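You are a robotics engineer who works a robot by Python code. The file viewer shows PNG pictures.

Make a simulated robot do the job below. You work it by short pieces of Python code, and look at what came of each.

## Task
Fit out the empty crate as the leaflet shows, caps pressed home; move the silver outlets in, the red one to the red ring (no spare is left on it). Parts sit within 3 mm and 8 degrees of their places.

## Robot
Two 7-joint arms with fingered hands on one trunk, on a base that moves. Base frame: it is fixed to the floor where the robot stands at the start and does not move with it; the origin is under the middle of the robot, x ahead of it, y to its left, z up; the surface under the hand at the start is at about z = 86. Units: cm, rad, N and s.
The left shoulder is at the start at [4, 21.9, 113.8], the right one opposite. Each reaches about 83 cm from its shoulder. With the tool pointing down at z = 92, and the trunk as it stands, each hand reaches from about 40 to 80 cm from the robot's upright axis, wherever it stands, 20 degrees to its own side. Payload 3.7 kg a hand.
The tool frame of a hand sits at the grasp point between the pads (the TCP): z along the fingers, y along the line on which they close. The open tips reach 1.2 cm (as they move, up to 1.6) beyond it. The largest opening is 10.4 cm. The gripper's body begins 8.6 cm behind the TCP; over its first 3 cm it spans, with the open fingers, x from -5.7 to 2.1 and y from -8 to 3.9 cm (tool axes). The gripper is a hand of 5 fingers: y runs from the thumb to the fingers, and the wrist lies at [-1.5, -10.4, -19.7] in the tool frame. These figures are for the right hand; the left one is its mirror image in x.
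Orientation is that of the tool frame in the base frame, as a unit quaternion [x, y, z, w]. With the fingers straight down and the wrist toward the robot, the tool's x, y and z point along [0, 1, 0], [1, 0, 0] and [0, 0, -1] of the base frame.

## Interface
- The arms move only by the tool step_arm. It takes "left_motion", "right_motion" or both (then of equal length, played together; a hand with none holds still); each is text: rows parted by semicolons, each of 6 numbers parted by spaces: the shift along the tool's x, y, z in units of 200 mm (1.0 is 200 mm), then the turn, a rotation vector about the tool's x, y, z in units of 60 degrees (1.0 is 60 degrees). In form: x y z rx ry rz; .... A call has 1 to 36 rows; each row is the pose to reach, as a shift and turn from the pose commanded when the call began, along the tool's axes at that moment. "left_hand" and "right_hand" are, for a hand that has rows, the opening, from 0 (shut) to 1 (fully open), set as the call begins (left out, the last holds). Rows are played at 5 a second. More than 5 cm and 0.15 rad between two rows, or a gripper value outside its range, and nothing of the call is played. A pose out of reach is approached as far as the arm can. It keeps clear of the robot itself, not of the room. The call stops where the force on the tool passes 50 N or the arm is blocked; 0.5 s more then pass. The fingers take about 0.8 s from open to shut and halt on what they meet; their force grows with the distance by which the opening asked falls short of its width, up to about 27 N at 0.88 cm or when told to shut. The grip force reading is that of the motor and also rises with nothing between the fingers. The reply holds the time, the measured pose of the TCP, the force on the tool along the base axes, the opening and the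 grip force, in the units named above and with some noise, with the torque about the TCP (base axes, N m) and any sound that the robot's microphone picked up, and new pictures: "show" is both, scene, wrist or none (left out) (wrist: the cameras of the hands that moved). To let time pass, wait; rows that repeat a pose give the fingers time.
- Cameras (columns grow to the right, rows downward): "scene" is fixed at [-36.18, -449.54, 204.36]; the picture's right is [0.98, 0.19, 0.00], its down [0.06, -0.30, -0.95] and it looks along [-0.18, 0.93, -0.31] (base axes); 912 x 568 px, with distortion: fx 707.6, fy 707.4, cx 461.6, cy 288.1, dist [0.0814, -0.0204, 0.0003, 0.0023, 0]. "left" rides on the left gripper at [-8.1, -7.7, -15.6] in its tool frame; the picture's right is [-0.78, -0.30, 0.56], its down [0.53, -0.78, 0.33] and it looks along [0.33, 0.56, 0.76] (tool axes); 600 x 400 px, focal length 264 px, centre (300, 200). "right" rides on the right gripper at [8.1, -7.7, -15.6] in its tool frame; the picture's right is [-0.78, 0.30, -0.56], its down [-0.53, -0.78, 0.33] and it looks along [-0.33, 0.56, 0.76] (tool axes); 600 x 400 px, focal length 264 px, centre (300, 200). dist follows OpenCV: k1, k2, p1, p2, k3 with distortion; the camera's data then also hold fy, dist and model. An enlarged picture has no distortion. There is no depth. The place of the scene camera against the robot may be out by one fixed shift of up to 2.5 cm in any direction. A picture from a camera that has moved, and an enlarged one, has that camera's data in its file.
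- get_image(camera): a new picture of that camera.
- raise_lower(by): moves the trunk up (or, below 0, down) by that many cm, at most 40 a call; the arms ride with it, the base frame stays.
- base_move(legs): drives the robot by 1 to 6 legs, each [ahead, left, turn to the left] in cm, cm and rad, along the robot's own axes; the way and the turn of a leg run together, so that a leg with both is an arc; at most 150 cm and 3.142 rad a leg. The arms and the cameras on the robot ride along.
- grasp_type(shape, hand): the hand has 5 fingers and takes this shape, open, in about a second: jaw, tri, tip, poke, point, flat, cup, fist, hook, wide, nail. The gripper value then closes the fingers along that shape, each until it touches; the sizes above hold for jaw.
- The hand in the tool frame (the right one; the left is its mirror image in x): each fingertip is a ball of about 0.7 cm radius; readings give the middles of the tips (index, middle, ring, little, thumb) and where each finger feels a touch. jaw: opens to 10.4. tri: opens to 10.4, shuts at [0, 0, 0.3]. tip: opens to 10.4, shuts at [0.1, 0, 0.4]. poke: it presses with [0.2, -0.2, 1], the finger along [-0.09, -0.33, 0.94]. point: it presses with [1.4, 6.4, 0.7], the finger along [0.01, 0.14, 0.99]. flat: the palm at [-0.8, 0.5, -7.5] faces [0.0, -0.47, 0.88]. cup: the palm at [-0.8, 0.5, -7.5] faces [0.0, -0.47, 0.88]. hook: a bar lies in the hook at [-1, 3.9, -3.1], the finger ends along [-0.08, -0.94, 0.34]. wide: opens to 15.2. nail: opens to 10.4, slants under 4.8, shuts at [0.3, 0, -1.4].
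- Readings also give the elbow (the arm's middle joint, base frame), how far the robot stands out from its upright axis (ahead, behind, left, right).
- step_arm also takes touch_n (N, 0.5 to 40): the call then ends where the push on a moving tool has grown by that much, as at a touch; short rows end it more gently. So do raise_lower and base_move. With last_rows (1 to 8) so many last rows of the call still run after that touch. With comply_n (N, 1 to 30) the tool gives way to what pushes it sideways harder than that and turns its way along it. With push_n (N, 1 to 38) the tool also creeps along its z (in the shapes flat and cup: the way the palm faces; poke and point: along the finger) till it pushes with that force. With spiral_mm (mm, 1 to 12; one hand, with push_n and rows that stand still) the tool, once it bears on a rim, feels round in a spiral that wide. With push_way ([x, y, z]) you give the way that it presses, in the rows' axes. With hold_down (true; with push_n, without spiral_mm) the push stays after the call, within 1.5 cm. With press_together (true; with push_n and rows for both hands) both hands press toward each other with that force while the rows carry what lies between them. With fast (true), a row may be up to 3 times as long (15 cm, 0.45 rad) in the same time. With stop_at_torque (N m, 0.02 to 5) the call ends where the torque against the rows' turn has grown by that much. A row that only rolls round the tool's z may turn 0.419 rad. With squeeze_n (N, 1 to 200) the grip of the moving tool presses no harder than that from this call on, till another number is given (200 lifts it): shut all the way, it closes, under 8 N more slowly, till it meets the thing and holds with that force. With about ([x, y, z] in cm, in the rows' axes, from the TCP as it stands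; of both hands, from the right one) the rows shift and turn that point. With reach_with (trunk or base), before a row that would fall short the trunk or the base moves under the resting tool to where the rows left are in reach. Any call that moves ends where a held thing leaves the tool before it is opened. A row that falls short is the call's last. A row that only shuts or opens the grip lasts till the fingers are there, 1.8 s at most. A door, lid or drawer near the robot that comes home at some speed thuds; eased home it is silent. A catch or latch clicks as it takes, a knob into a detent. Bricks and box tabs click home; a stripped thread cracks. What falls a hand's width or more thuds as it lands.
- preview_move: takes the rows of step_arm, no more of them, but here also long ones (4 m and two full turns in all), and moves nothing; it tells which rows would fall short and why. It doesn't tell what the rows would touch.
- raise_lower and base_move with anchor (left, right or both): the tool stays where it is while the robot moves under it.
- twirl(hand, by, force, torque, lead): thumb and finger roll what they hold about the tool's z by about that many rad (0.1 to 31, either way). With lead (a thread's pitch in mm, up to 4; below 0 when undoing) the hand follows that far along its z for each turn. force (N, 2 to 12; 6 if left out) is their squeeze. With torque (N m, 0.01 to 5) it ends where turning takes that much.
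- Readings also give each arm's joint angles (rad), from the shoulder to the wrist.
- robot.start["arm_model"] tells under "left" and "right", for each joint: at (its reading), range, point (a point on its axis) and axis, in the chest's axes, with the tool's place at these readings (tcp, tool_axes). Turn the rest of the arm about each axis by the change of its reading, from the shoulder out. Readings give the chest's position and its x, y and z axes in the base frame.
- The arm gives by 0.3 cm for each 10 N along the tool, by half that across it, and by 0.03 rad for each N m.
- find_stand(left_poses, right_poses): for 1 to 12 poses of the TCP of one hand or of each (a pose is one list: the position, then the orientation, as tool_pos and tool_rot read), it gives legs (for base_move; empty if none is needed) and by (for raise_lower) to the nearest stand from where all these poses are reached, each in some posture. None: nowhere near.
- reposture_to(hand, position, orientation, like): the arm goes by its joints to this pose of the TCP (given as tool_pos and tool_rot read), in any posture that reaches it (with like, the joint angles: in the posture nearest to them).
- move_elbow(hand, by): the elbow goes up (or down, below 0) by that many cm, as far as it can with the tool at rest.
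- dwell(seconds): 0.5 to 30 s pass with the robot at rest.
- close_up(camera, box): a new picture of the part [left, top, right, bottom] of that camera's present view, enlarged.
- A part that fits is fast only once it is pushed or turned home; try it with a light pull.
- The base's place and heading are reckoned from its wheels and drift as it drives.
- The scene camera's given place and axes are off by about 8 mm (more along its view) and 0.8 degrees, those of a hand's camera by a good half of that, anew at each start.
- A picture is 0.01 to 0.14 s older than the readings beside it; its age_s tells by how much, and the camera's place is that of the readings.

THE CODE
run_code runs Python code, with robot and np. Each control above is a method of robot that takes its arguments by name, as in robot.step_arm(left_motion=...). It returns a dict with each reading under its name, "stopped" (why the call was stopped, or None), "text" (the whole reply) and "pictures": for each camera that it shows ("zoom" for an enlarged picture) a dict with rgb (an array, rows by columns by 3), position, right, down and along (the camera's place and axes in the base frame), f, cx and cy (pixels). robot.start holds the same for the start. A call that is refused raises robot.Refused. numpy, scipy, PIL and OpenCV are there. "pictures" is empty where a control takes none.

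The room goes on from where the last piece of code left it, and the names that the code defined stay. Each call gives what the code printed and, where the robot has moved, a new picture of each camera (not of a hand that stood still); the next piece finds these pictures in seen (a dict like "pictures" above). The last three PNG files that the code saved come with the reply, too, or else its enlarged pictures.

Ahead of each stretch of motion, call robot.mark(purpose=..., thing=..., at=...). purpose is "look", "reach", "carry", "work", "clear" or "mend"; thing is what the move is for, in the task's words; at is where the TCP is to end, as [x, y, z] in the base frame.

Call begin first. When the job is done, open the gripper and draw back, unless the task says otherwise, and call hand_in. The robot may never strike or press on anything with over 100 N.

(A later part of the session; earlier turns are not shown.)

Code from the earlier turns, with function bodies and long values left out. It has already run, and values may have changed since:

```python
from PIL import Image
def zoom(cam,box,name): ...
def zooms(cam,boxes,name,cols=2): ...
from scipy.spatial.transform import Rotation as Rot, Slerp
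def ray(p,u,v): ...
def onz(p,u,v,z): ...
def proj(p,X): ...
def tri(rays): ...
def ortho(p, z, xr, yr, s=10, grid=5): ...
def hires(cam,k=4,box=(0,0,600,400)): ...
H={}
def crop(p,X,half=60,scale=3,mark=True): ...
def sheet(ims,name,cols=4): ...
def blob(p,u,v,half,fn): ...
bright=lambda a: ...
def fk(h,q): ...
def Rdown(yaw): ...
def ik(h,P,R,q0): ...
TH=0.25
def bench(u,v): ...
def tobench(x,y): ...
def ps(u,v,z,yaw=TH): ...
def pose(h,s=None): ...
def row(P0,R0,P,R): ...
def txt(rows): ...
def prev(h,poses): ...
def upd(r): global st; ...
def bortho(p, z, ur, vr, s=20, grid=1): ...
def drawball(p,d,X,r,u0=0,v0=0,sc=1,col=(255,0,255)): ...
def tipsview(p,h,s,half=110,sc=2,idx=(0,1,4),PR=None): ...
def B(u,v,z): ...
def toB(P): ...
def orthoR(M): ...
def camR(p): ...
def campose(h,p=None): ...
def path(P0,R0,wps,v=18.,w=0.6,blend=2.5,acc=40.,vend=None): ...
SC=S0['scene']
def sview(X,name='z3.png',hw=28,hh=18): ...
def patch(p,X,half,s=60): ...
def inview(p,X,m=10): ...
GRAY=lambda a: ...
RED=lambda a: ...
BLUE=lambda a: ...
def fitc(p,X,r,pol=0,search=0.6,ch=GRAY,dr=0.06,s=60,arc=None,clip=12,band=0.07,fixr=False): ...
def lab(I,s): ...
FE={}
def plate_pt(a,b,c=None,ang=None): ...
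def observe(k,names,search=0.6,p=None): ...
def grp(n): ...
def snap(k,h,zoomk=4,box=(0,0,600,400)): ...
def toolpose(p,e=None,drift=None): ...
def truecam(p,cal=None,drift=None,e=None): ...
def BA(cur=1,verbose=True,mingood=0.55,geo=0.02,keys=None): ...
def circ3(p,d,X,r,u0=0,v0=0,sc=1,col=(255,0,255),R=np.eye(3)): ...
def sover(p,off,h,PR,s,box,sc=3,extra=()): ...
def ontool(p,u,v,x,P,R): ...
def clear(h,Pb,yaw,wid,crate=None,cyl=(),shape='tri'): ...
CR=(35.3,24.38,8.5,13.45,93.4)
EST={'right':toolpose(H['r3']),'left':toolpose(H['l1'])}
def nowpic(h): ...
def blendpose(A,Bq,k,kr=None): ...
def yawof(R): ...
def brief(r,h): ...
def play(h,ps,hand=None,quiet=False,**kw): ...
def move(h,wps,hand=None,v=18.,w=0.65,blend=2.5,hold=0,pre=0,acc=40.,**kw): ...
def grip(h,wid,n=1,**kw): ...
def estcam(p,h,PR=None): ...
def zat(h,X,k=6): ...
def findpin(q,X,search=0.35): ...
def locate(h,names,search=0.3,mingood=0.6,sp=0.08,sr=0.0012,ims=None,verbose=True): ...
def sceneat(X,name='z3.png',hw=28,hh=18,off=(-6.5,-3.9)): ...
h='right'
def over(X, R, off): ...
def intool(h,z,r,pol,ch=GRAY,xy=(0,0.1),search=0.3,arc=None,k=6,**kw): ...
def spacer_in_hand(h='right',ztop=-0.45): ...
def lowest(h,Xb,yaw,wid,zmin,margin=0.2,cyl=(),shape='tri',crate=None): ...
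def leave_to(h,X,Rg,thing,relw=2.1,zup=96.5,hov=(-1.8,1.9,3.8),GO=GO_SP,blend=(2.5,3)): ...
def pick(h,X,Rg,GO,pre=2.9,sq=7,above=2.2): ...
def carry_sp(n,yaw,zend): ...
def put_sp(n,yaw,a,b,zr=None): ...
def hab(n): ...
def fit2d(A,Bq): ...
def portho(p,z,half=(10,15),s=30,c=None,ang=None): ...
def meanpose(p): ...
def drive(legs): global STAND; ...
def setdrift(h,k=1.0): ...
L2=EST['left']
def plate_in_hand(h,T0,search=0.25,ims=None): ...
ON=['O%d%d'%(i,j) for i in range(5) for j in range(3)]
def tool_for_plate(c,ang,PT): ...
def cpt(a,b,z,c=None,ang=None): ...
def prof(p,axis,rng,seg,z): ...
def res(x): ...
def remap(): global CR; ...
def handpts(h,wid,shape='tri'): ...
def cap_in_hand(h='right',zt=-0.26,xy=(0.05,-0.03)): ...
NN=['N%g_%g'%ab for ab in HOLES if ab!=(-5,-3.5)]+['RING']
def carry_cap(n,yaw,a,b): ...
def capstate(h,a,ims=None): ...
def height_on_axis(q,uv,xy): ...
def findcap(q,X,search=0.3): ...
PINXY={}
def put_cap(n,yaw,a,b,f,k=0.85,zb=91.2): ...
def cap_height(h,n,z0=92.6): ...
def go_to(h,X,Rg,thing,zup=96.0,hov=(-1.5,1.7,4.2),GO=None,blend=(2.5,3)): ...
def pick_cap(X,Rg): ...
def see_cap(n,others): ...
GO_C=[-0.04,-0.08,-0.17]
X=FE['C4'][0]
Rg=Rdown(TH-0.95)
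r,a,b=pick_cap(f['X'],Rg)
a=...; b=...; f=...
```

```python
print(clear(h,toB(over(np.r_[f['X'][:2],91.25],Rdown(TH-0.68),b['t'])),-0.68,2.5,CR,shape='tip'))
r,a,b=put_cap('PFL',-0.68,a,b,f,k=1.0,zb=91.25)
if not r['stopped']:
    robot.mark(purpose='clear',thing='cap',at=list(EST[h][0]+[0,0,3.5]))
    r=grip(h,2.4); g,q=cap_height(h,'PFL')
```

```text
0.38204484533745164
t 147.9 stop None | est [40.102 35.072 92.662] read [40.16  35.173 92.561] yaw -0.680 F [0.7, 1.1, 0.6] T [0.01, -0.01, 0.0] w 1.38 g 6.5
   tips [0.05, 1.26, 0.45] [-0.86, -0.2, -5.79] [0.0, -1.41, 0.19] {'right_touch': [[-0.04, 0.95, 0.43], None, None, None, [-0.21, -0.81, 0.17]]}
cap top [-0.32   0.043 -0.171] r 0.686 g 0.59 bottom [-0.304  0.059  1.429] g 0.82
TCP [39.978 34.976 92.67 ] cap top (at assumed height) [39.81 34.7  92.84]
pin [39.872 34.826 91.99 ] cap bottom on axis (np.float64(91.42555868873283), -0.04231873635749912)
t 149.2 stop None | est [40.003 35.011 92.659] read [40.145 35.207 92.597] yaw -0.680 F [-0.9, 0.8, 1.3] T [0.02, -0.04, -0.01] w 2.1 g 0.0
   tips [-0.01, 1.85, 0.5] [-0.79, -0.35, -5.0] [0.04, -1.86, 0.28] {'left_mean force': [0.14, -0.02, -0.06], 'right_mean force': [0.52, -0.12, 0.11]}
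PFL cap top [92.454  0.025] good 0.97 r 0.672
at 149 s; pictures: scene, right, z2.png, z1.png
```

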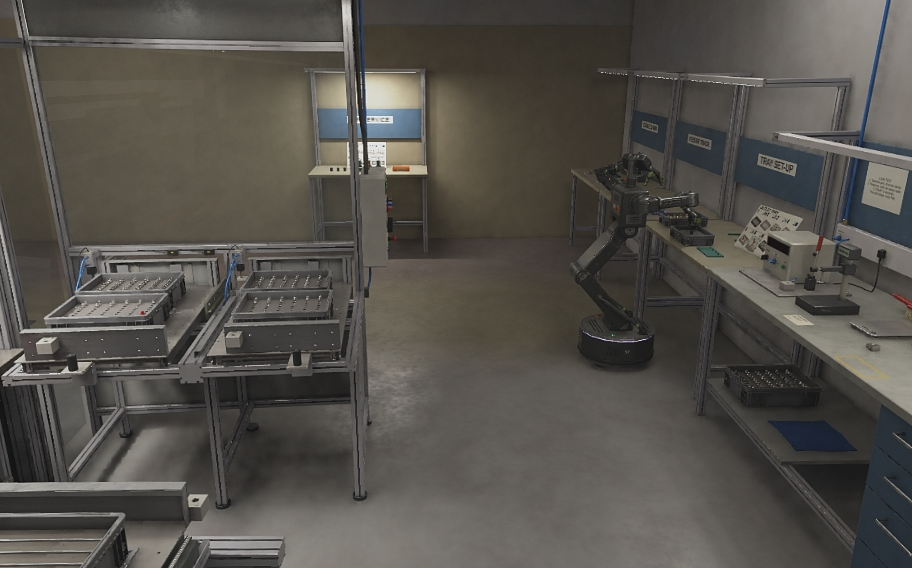

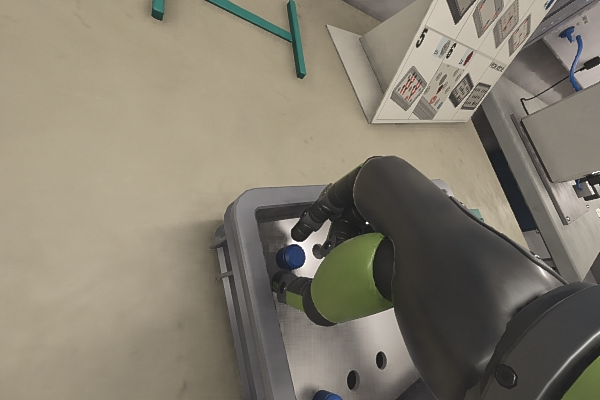

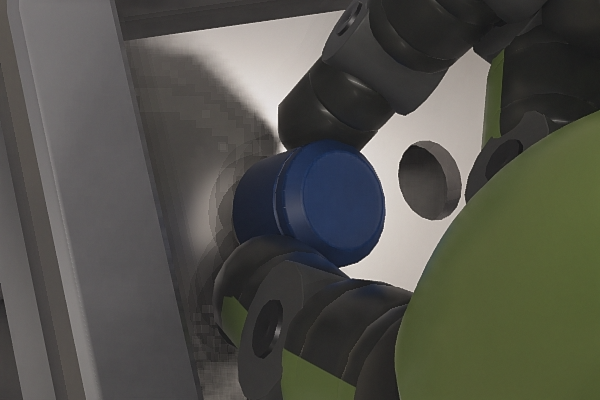

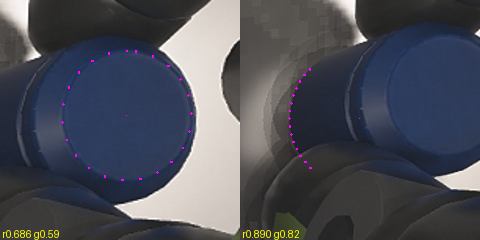

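```python
def Rpoke(yaw,k=1.0):
    d=np.array([-0.09,-0.33,0.94]); d/=np.linalg.norm(d); ax=np.cross(d,[0,0,1]); ang=np.arcsin(np.linalg.norm(ax))
    return Rdown(TH+yaw)@Rot.from_rotvec(ax/np.linalg.norm(ax)*ang*k).as_matrix()
TIP=np.array([0.2,-0.2,1.0]); print(Rpoke(-0.7)@np.array([-0.09,-0.33,0.94]))
def poke_pose(n,yaw,dz): R=Rpoke(yaw); return over(np.r_[PINXY[n][:2],92.5+dz],R,TIP),R
seq=[('PFL',-0.7),('PNL',-0.7),('PNR',-0.8),('PFR',-0.7)]
print(prev(h,[poke_pose(n,y,dz) for n,y in seq for dz in(3,-1,3)]))
P0,R0=EST[h]
r=move(h,[(P0+[0,0,2.8],R0),poke_pose('PFL',-0.7,4.5)],blend=1.5)
r=upd(robot.grasp_type(shape='poke',hand='right')); print(r['right_fingertips'],r['right_grip_width'])
ims=[]; locate(h,NN,mingood=0.75,sp=0.15,ims=ims); sheet(ims,'z1.png',6)
p=sceneat(EST[h][0]+[0,0,0],hw=22,hh=14)
```

```text
[-0.  0. -1.]
every row is in reach
right fingertips at the last pose, as now bent (base frame): [[36.6, 22.2, 96.7], [32.5, 22.8, 100.9], [31.3, 21.4, 101.6], [30.6, 20.4, 101.9], [33.4, 23.8, 95.5]]
t 151.1 stop None | est [39.593 34.708 97.98 ] read [39.678 34.803 97.933] yaw -0.720 F [-0.3, -0.6, 0.5] T [-0.01, 0.0, 0.0] w 2.1 g 0.0
   tips [-0.01, 1.85, 0.5] [-0.85, -0.31, -4.76] [0.04, -1.86, 0.28] {}
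[[0.17, 0.43, 0.33], [-1.03, -0.27, -4.19], [-2.45, -0.7, -4.9], [-3.74, -0.78, -5.77], [1.04, -0.04, -3.87]] 0.0
locate ['N-5_3.5', 'N5_7', 'RING'] corr [-0.093  0.063  0.134] [ 0.097 -0.29  -1.688] res mm [-0.09 -0.03  0.03 -0.06  0.06  0.1 ] -> [39.5   34.771 98.113]
at 153 s; pictures: scene, right, z1.png, z3.png
```

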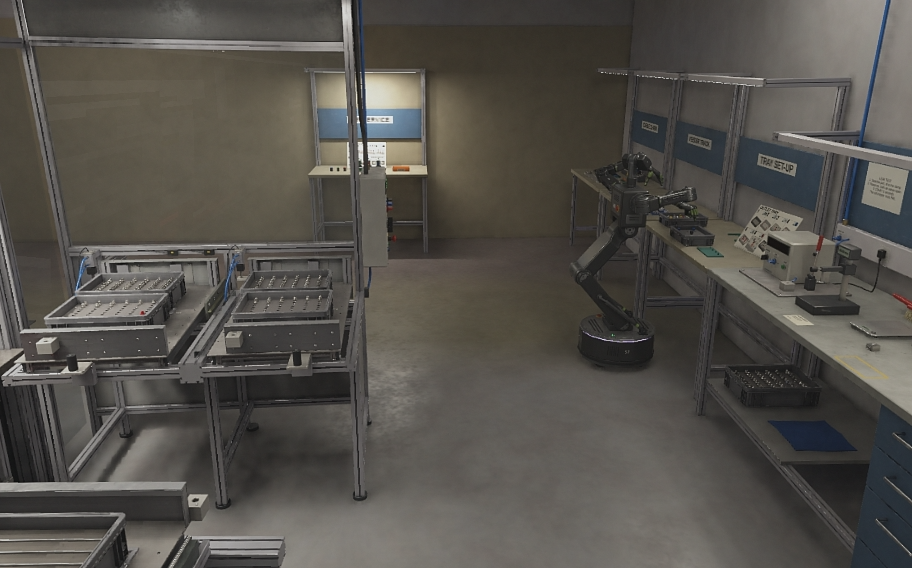

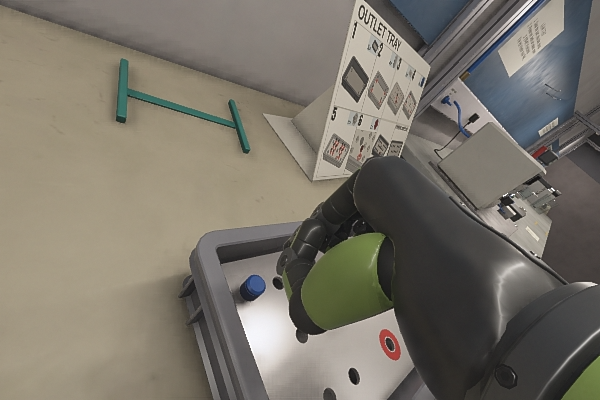

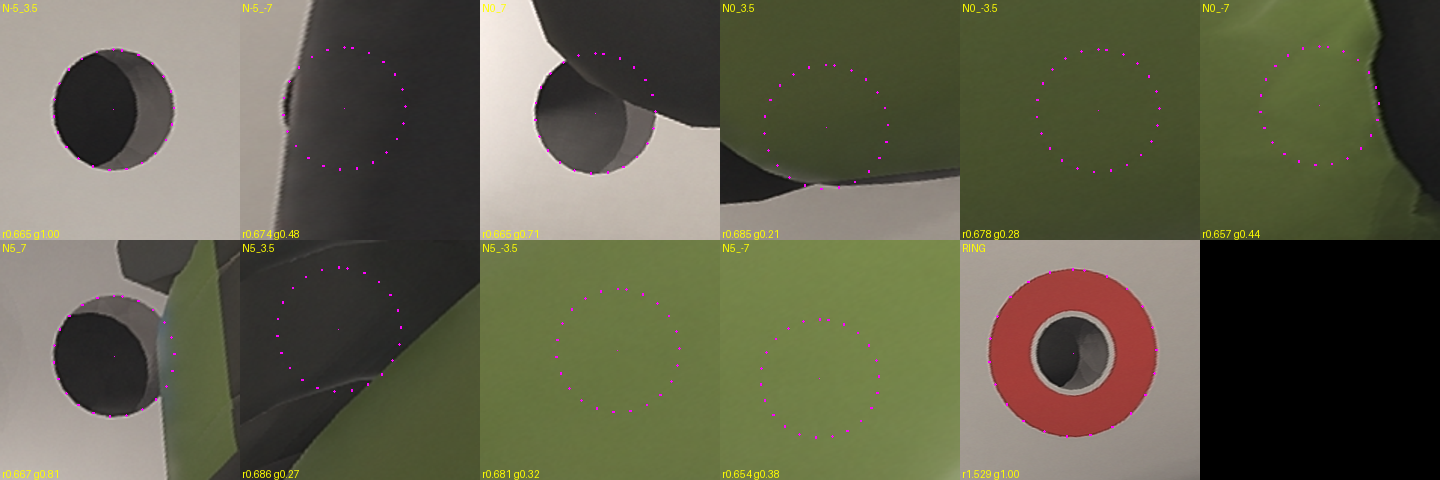

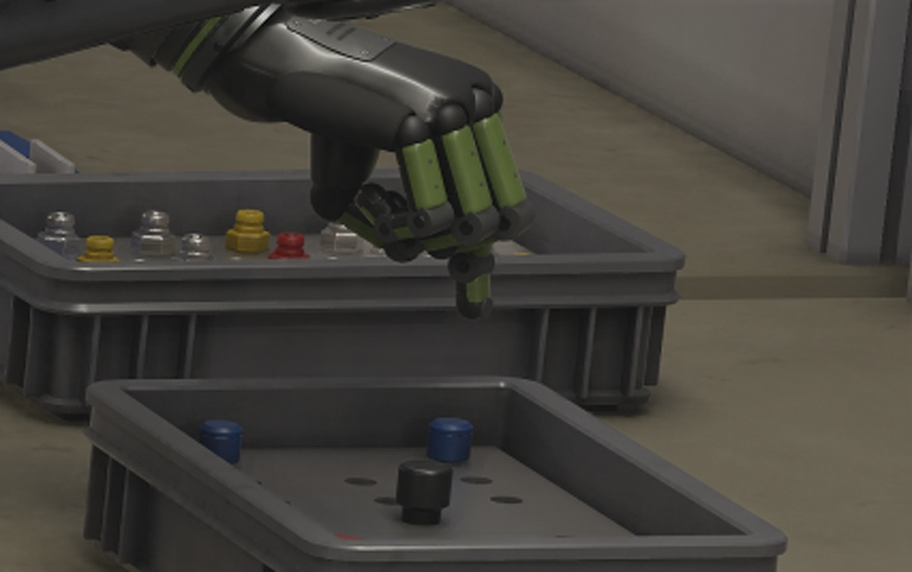

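```python
def scz(X,hw=16):
    u,v=proj(SC,X)+np.array((-6.5,-3.9)); return robot.close_up(camera='scene',box=[u-hw,v-hw*0.6,u+hw,v+hw*0.6])['pictures']['zoom']
XL=B(35,35,91.8); BEF=[scz(XL) for _ in range(3)]
g,q=cap_height(h,'PFL')
dP=np.array([-0.09,-0.33,0.94]); dP/=np.linalg.norm(dP)
TIP=np.array([0.15,0.38,0.33])+0.7*dP
robot.mark(purpose='work',thing='cap',at=list(poke_pose('PFL',-0.7,0)[0]))
r=move(h,[poke_pose('PFL',-0.7,2.0),poke_pose('PFL',-0.7,0.3)],blend=1,v=10)
p=sceneat(EST[h][0]+[0,0,0],'z1.png',hw=22,hh=14)
r=play(h,[EST[h]]*6,push_n=28)
print(r['text'])
p=sceneat(EST[h][0]+[0,0,0],'z2.png',hw=22,hh=14)
```

```text
PFL cap top [92.518 -0.008] good 1.00 r 0.676
t 153.9 stop None | est [39.446 35.006 93.653] read [39.682 35.079 93.547] yaw -0.708 F [0.3, -0.4, 0.9] T [0.0, 0.04, -0.01] w 0.0 g 0.0
   tips [0.18, -0.05, 0.33] [-0.82, -0.38, -4.62] [0.61, -0.24, -4.17] {}
t 155.3 stop None | est [39.56  35.234 93.11 ] read [39.56  35.234 93.11 ] yaw -0.722 F [-1.9, -0.5, 27.4] T [-0.07, -0.18, -0.01] w 0.0 g 0.1
   tips [0.21, 0.18, 0.29] [-0.82, -0.38, -4.62] [0.61, -0.24, -4.17] {'left_mean force': [-0.04, 0.07, -0.12], 'right_mean force': [-0.78, 0.08, 16.69], 'right_touch': [[-0.1, 0.51, 0.93], None, None, None, None], 'heard': 'snap'}
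time: 155.3
left_tool_pos: [4.34, 82.12, 114.65]
left_tool_rot: [0.613, 0.79, 0.001, 0.002]
left_contact_force: [-0.2, -0.4, 1.1]
left_mean force: [-0.04, 0.07, -0.12]
left_ft_torque: [0.01, -0.01, -0.02]
left_grip_width: 10.39
left_grasp_force: 0.2
left_shape: jaw
left_fingertips: [[-0.63, 5.77, 0.27], [1.11, 5.89, 0.44], [2.79, 5.99, -0.07], [4.25, 5.73, -1.96], [0.04, -5.83, 0.13]]
left_joint angles: [0.937, 1.943, -0.436, 1.864, 1.881, -1.358, 0.124]
left_elbow: [-31.88, 75.72, 121.57]
right_tool_pos: [29.6, 43.84, 93.23]
right_tool_rot: [0.834, 0.521, 0.137, 0.123]
right_contact_force: [-1.9, -0.5, 27.4]
right_mean force: [-0.78, 0.08, 16.69]
right_ft_torque: [-0.07, -0.18, -0.01]
right_grip_width: 0.0
right_grasp_force: 0.1
right_shape: poke
right_fingertips: [[0.21, 0.18, 0.29], [-0.82, -0.38, -4.62], [-2.52, -0.72, -5.49], [-3.71, -0.95, -6.17], [0.61, -0.24, -4.17]]
right_touch: [[-0.1, 0.51, 0.93], -, -, -, -]
right_joint angles: [1.632, -0.161, -1.826, 1.552, -2.25, 1.997, -0.77]
right_elbow: [21.96, 20.9, 115.33]
right joints allow a turn about the tool's z of: [4.014, -1.92]
trunk travel left (down, up): [-37.4, 9.8]
robot x, y, heading: [-15.62, 26.5, 0.248]
stands out: [50.0, 36.1, 58.5, 27.8]
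chest position: [-15.92, 26.8, 113.95]
chest axes: [[0.9686, 0.2486, 0.0024], [-0.2486, 0.9686, -0.0027], [-0.003, 0.002, 1.0]]
heard: snap
at 155 s; pictures: scene, right, left, z1.png, z2.png
```

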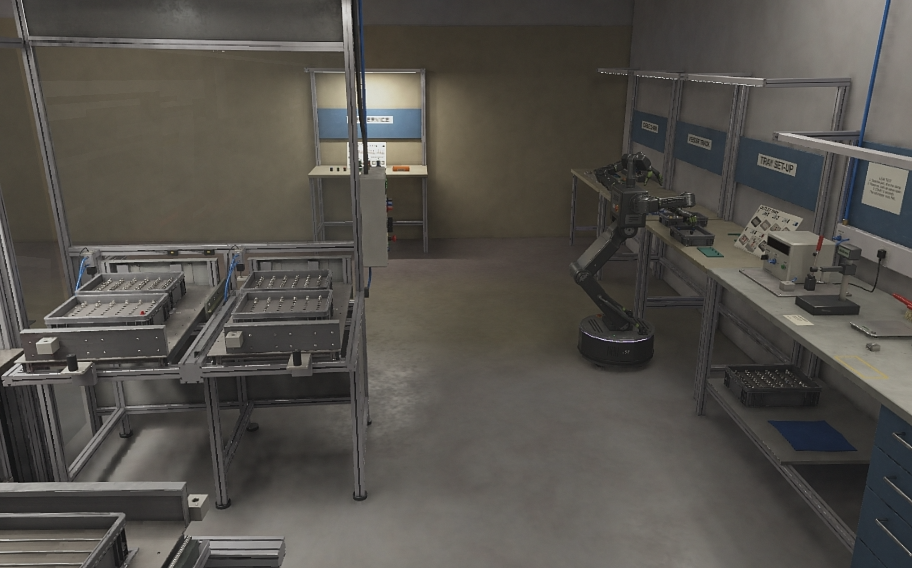

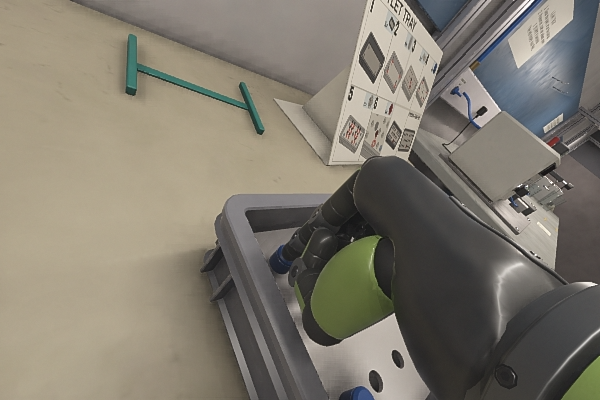

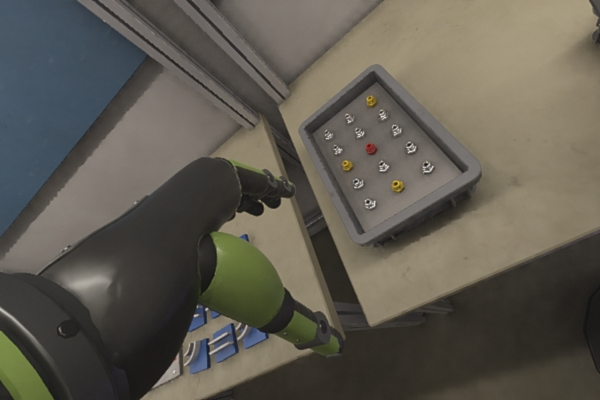

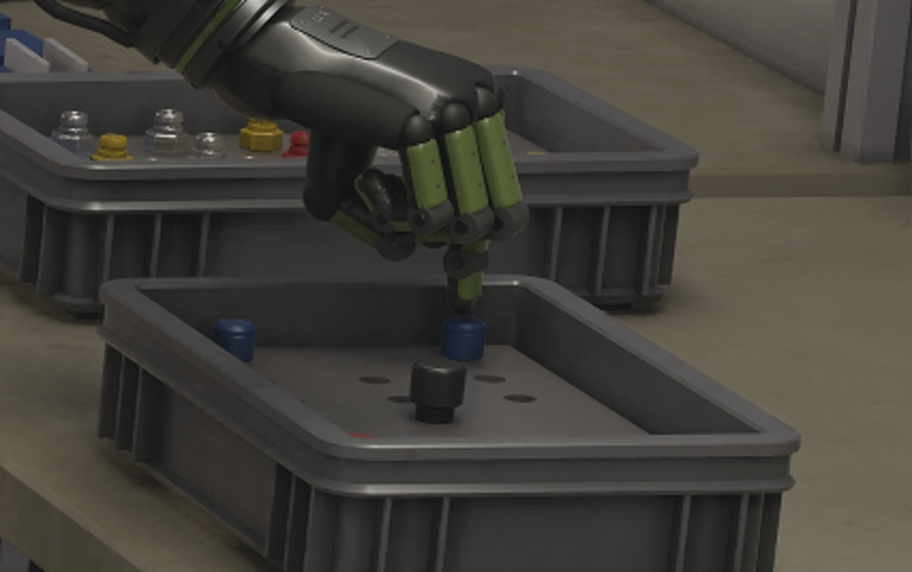

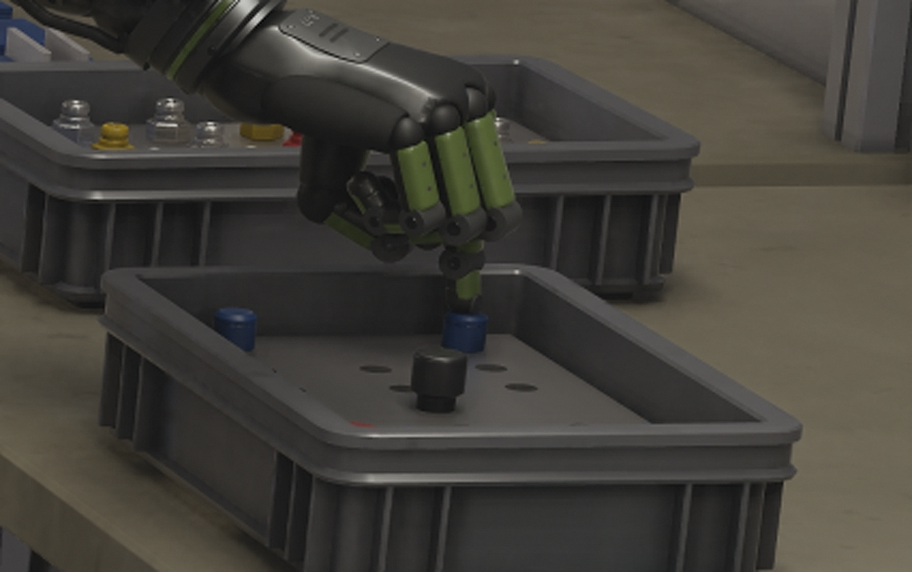

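```python
TIP=np.array([0.18,-0.03,0.33])+0.7*dP
def hop(n,yaw,dz=1.3,up=3.2):
    P0,R0=EST[h]; T,R=poke_pose(n,yaw,dz); robot.mark(purpose='reach',thing='cap',at=list(poke_pose(n,yaw,0)[0]))
    r=move(h,[(P0+[0,0,up],R0),(np.r_[T[:2],P0[2]+up],R),(T,R)],blend=2.0,v=15)
    locate(h,NN,mingood=0.8,sp=0.12); P,R=EST[h]
    print('tip rel cap',toB(P+R@TIP-np.r_[PINXY[n][:2],92.5])); return r
r=hop('PNL',-0.7)
AFT=[scz(XL) for _ in range(3)]
def avg(L): return Image.fromarray(np.clip(np.mean([p['rgb'] for p in L],0)*1.5,0,255).astype(np.uint8)).crop((230,170,710,400)).resize((960,460),Image.BICUBIC)
sheet([avg(BEF),avg(AFT)],'z1.png',1)
```

```text
t 157.3 stop None | est [29.676 34.378 93.586] read [29.676 34.378 93.586] yaw -0.704 F [0.1, 0.3, 0.0] T [0.0, 0.05, -0.01] w 0.0 g 0.0
   tips [0.26, -0.01, 0.32] [-0.82, -0.38, -4.62] [0.61, -0.24, -4.17] {}
locate ['N0_7', 'N0_3.5', 'N5_7', 'N5_3.5', 'N5_-3.5'] corr [-0.143 -0.132  0.14 ] [ 0.128 -0.249 -1.147] res mm [-0.04 -0.01 -0.02  0.02  0.02 -0.05  0.01 -0.02  0.05  0.06] -> [29.532 34.246 93.725]
tip rel cap [-0.173 -0.479  0.217]
at 157 s; pictures: scene, right, left, z1.png
```

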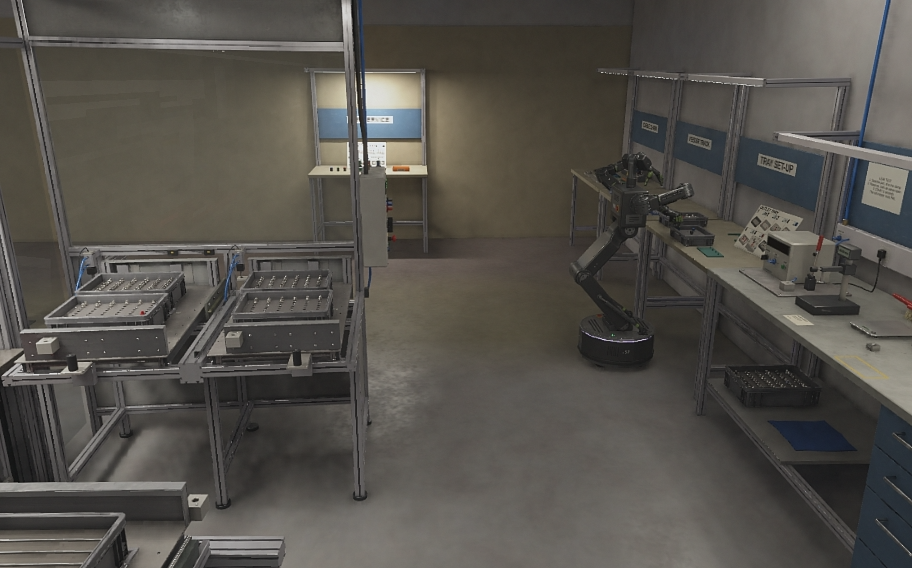

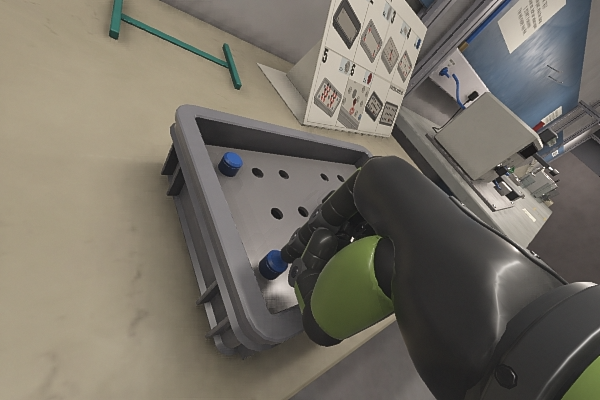

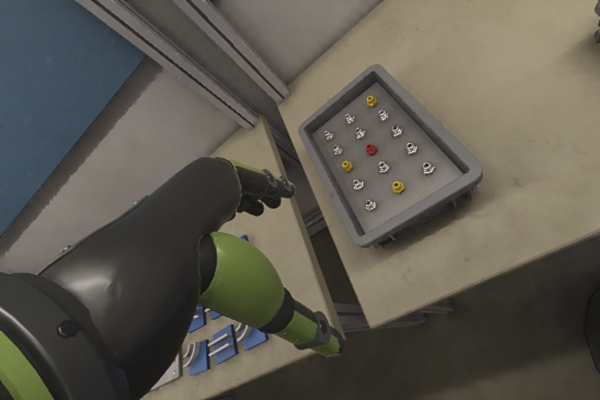

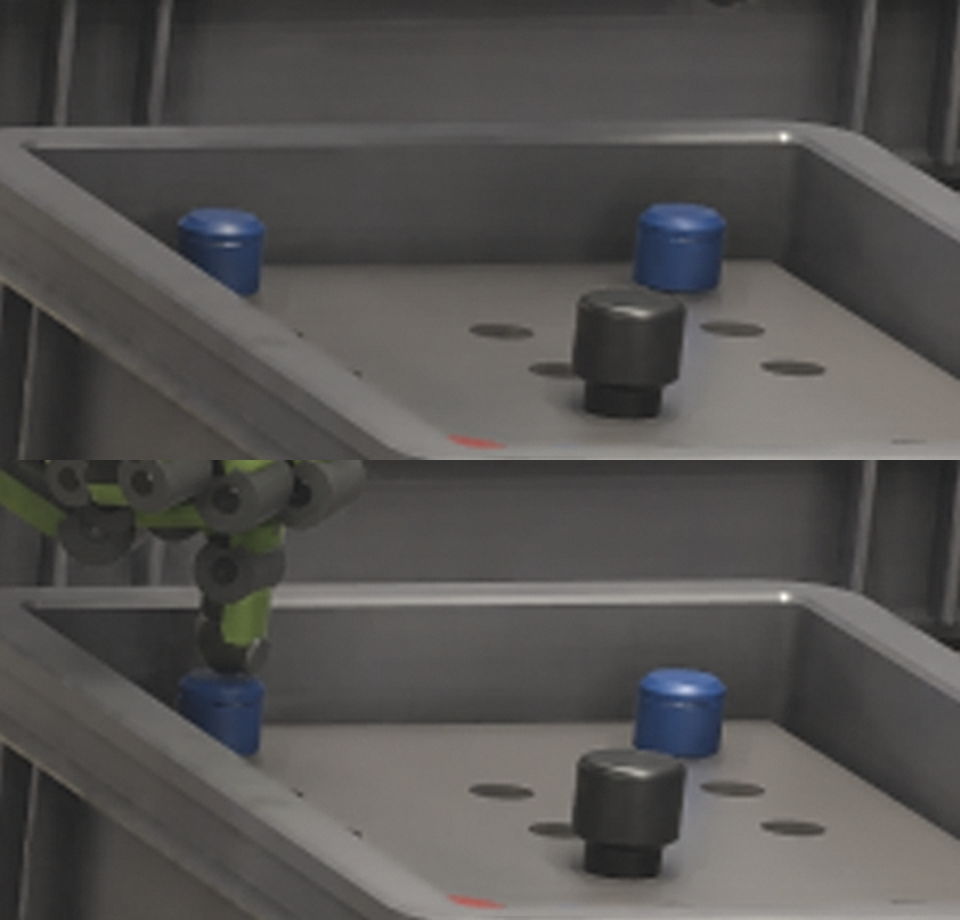

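```python
def press(n,yaw,F=28):
    T,R=poke_pose(n,yaw,0.2); P0,R0=EST[h]; robot.mark(purpose='work',thing='cap',at=list(T-[0,0,0.3]))
    if np.linalg.norm((T-P0)[:2])>0.2 or P0[2]-T[2]>0.5: move(h,[(T,R)],v=6,quiet=True); 
    else: T=np.r_[P0[:2],T[2]]
    r=play(h,[EST[h]]*6,push_n=F); print('heard:',r.get('heard'))
    EST[h]=(np.r_[T[:2],EST[h][0][2]-1.05],R)   # where the aim lies while the arm is loaded
    return r
r=press('PNL',-0.7)
if r.get('heard'): r=hop('PNR',-0.8,dz=0.4,up=4.2)
```

```text
t 159.7 stop None | est [29.83  35.04  93.118] read [29.83  35.04  93.118] yaw -0.720 F [2.3, 0.2, 26.7] T [-0.09, -0.17, 0.05] w 0.0 g 0.0
   tips [0.1, 0.23, 0.21] [-0.82, -0.38, -4.62] [0.61, -0.24, -4.17] {'left_mean force': [0.09, 0.2, 0.07], 'right_mean force': [-0.15, 1.39, 19.81], 'right_touch': [[-0.09, 0.38, 0.95], None, None, None, None], 'heard': 'snap'}
heard: snap
t 162.6 stop None | est [29.963 13.98  93.633] read [29.963 13.98  93.633] yaw -0.817 F [-0.3, 1.0, -0.9] T [0.02, -0.01, -0.02] w 0.0 g 0.0
   tips [0.33, 0.11, 0.32] [-0.82, -0.38, -4.62] [0.61, -0.24, -4.17] {}
locate ['N-5_-7', 'N0_-3.5', 'N0_-7', 'N5_-3.5', 'N5_-7', 'RING'] corr [-0.274 -0.113  0.093] [ 0.066 -0.263 -0.74 ] res mm [ 0.02  0.03 -0.01 -0.01  0.02  0.01  0.03 -0.02  0.03 -0.   -0.07  0.01] -> [29.689 13.867 93.726]
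tip rel cap [0.061 0.081 0.224]
at 163 s; pictures: scene, right, 975_zoom.png, 976_zoom.png, 977_zoom.png
```

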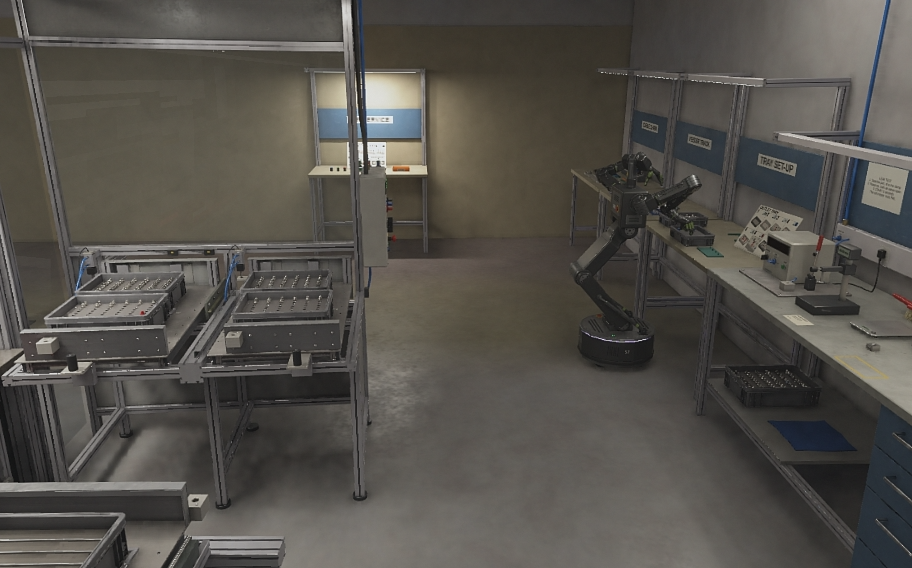

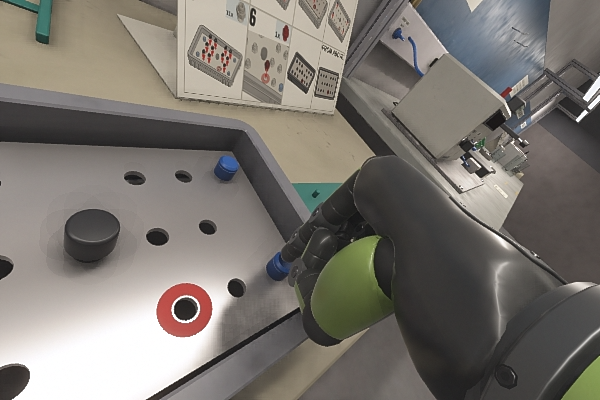

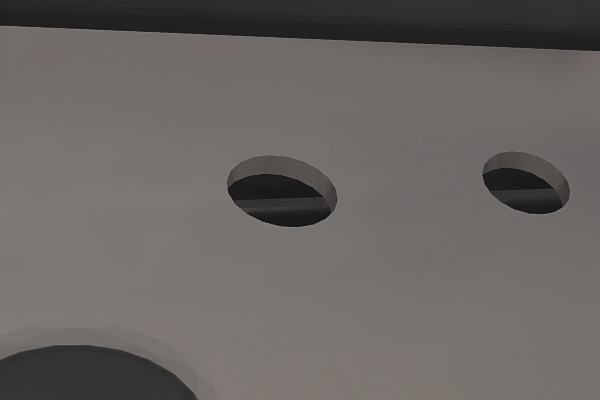

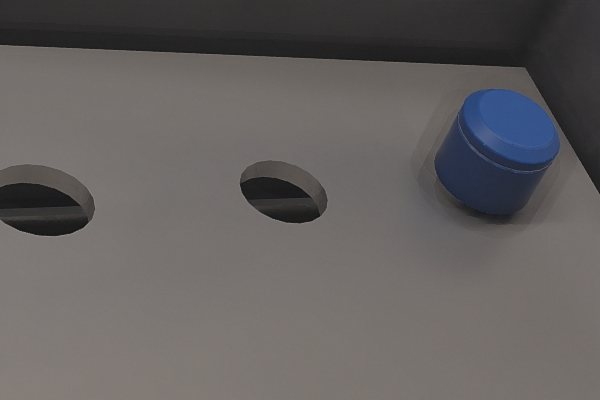

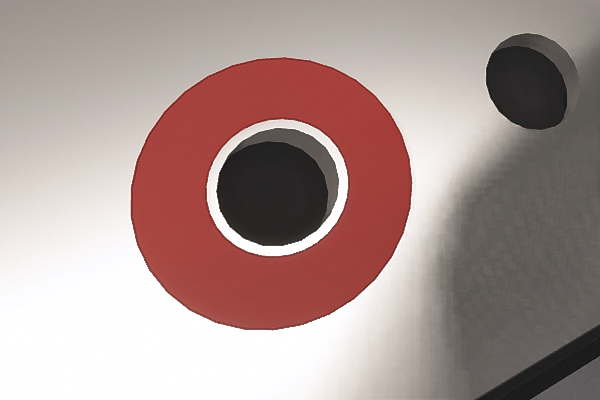

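```python
r=press('PNR',-0.8)
if r.get('heard'):
    r=hop('PFR',-0.75,dz=0.4,up=3.6)
    r=press('PFR',-0.75)
Image.fromarray(nowpic(h)['rgb']).save('z1.png')
```

```text
t 164.3 stop None | est [29.898 14.207 93.122] read [29.898 14.207 93.122] yaw -0.821 F [-0.2, 0.8, 28.4] T [-0.14, -0.18, -0.02] w 0.0 g 0.1
   tips [0.15, 0.36, 0.42] [-0.82, -0.38, -4.62] [0.61, -0.24, -4.17] {'left_mean force': [-0.08, -0.27, 0.02], 'right_mean force': [-0.79, 0.1, 19.85], 'right_touch': [[-0.21, 0.49, 1.02], None, None, None, None], 'heard': 'snap'}
heard: snap
t 166.4 stop None | est [39.726 13.749 93.816] read [39.815 13.783 93.728] yaw -0.765 F [1.0, 0.3, -0.4] T [0.02, -0.01, 0.01] w 0.0 g 0.0
   tips [0.23, -0.11, 0.36] [-0.82, -0.38, -4.62] [0.61, -0.24, -4.17] {}
locate ['N0_-7', 'N5_-3.5', 'N5_-7'] corr [-0.086 -0.058  0.06 ] [ 0.133 -0.086 -0.391] res mm [-0.03  0.06  0.02 -0.06  0.02  0.  ] -> [39.64  13.691 93.876]
tip rel cap [ 0.002 -0.021  0.372]
t 167.8 stop None | est [39.766 13.998 93.07 ] read [39.766 13.998 93.07 ] yaw -0.774 F [-3.3, -1.0, 27.4] T [-0.13, -0.09, 0.01] w 0.0 g 0.1
   tips [0.21, 0.12, 0.26] [-0.82, -0.38, -4.62] [0.61, -0.24, -4.17] {'left_mean force': [0.02, 0.06, 0.01], 'right_mean force': [-2.04, -0.71, 15.99], 'right_touch': [[-0.22, 0.44, 0.86], None, None, None, None], 'heard': 'snap'}
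heard: snap
at 168 s; pictures: scene, right, left, z1.png
```

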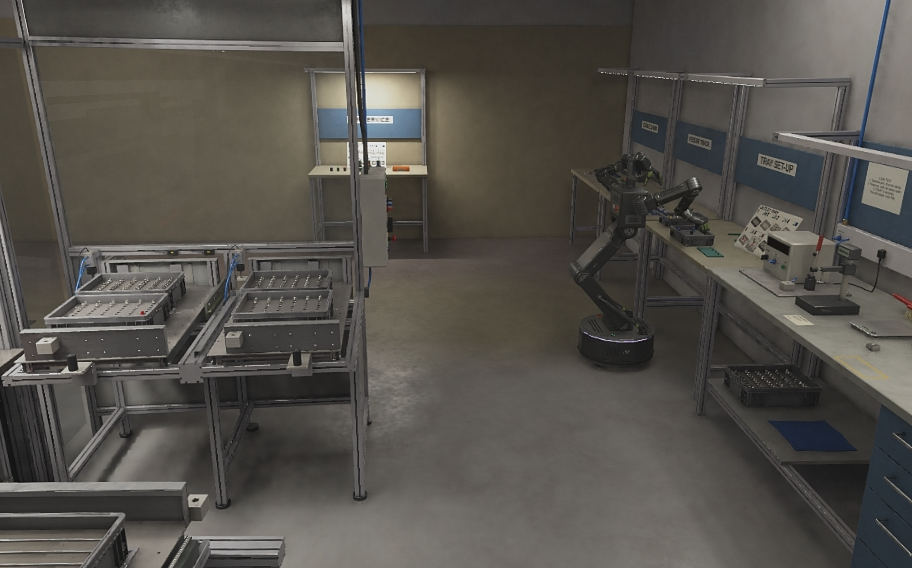

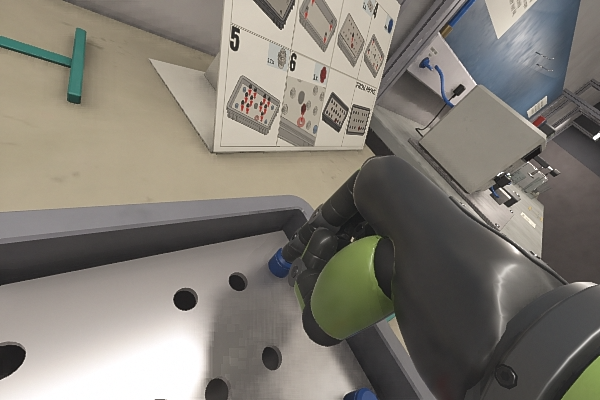

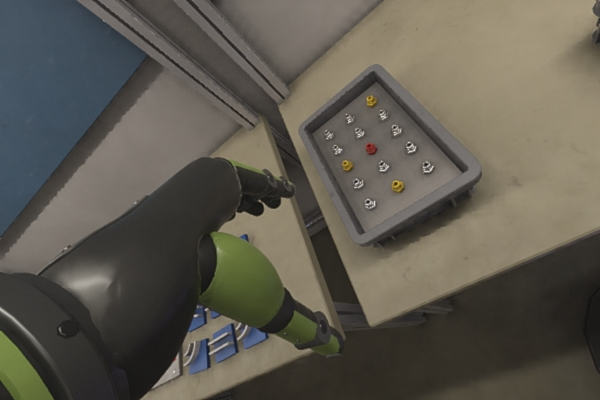

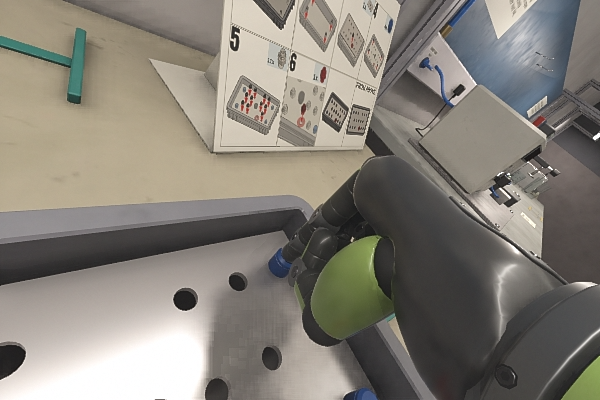

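```python
ps=[scz(B(44,73,92),14) for _ in range(3)]
Image.fromarray(np.clip(np.mean([p['rgb'] for p in ps],0)*1.6,0,255).astype(np.uint8)).crop((200,150,712,400)).resize((1536,750),Image.BICUBIC).save('z1.png'); print(ps[0]['f'])
# heights of the outlet tops from the two stands of the left camera and the right camera's glimpse
q1=truecam(H['l1']); H['l2']['mp']=L2; q2=estcam(H['l2'],'left',L2); qr=truecam(H['r1']); ims=[]
for n in ON:
    X=FE[n][0]; f1=fitc(q1,X,0.33,-1,0.2,dr=0); f2=fitc(q2,X,0.33,-1,0.5,dr=0); rs=[ray(q1,*f1['uv']),ray(q2,*f2['uv'])]
    s=''
    if inview(qr,X,40):
        f3=fitc(qr,X,0.33,-1,0.6,dr=0); X3,e3=tri([rs[0],ray(qr,*f3['uv'])]); s='with right %s %.2f'%(toB(X3),e3[0]); ims.append(f3['im'])
    X2,e=tri(rs); print(n,toB(X2),'%.2f'%e[0],'%.2f %.2f'%(f1['good'],f2['good']),s)
bortho(q2,92.7,(32,59),(61,81),40).save('z2.png')
```

```text
11304.0
O00 [36.701 75.944 93.499] 0.03 0.71 0.64 
O01 [36.85  71.073 93.441] 0.03 1.00 0.91 
O02 [36.958 66.185 93.45 ] 0.02 0.80 0.66 
O10 [41.106 76.056 93.453] 0.04 0.71 0.50 
O11 [41.234 71.176 93.433] 0.03 0.78 0.60 
O12 [41.38  66.286 93.393] 0.03 0.81 0.76 
O20 [45.528 76.178 93.419] 0.04 1.00 0.99 
O21 [45.693 71.291 93.349] 0.04 0.91 0.83 
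O22 [45.808 66.389 93.342] 0.03 0.78 0.82 with right [46.476 66.26  92.432] 0.03
O30 [49.942 76.283 93.384] 0.04 0.74 0.84 
O31 [50.097 71.396 93.332] 0.04 0.77 0.89 
O32 [50.248 66.495 93.287] 0.03 0.73 0.89 with right [50.99  66.371 92.417] 0.02
O40 [54.356 76.396 93.354] 0.05 0.72 0.78 
O41 [54.634 71.533 93.127] 0.03 0.54 0.78 with right [55.431 71.537 92.328] 0.00
O42 [54.679 66.604 93.276] 0.04 0.94 1.00 with right [55.504 66.478 92.428] 0.02
at 168 s; pictures: z1.png, z2.png
```

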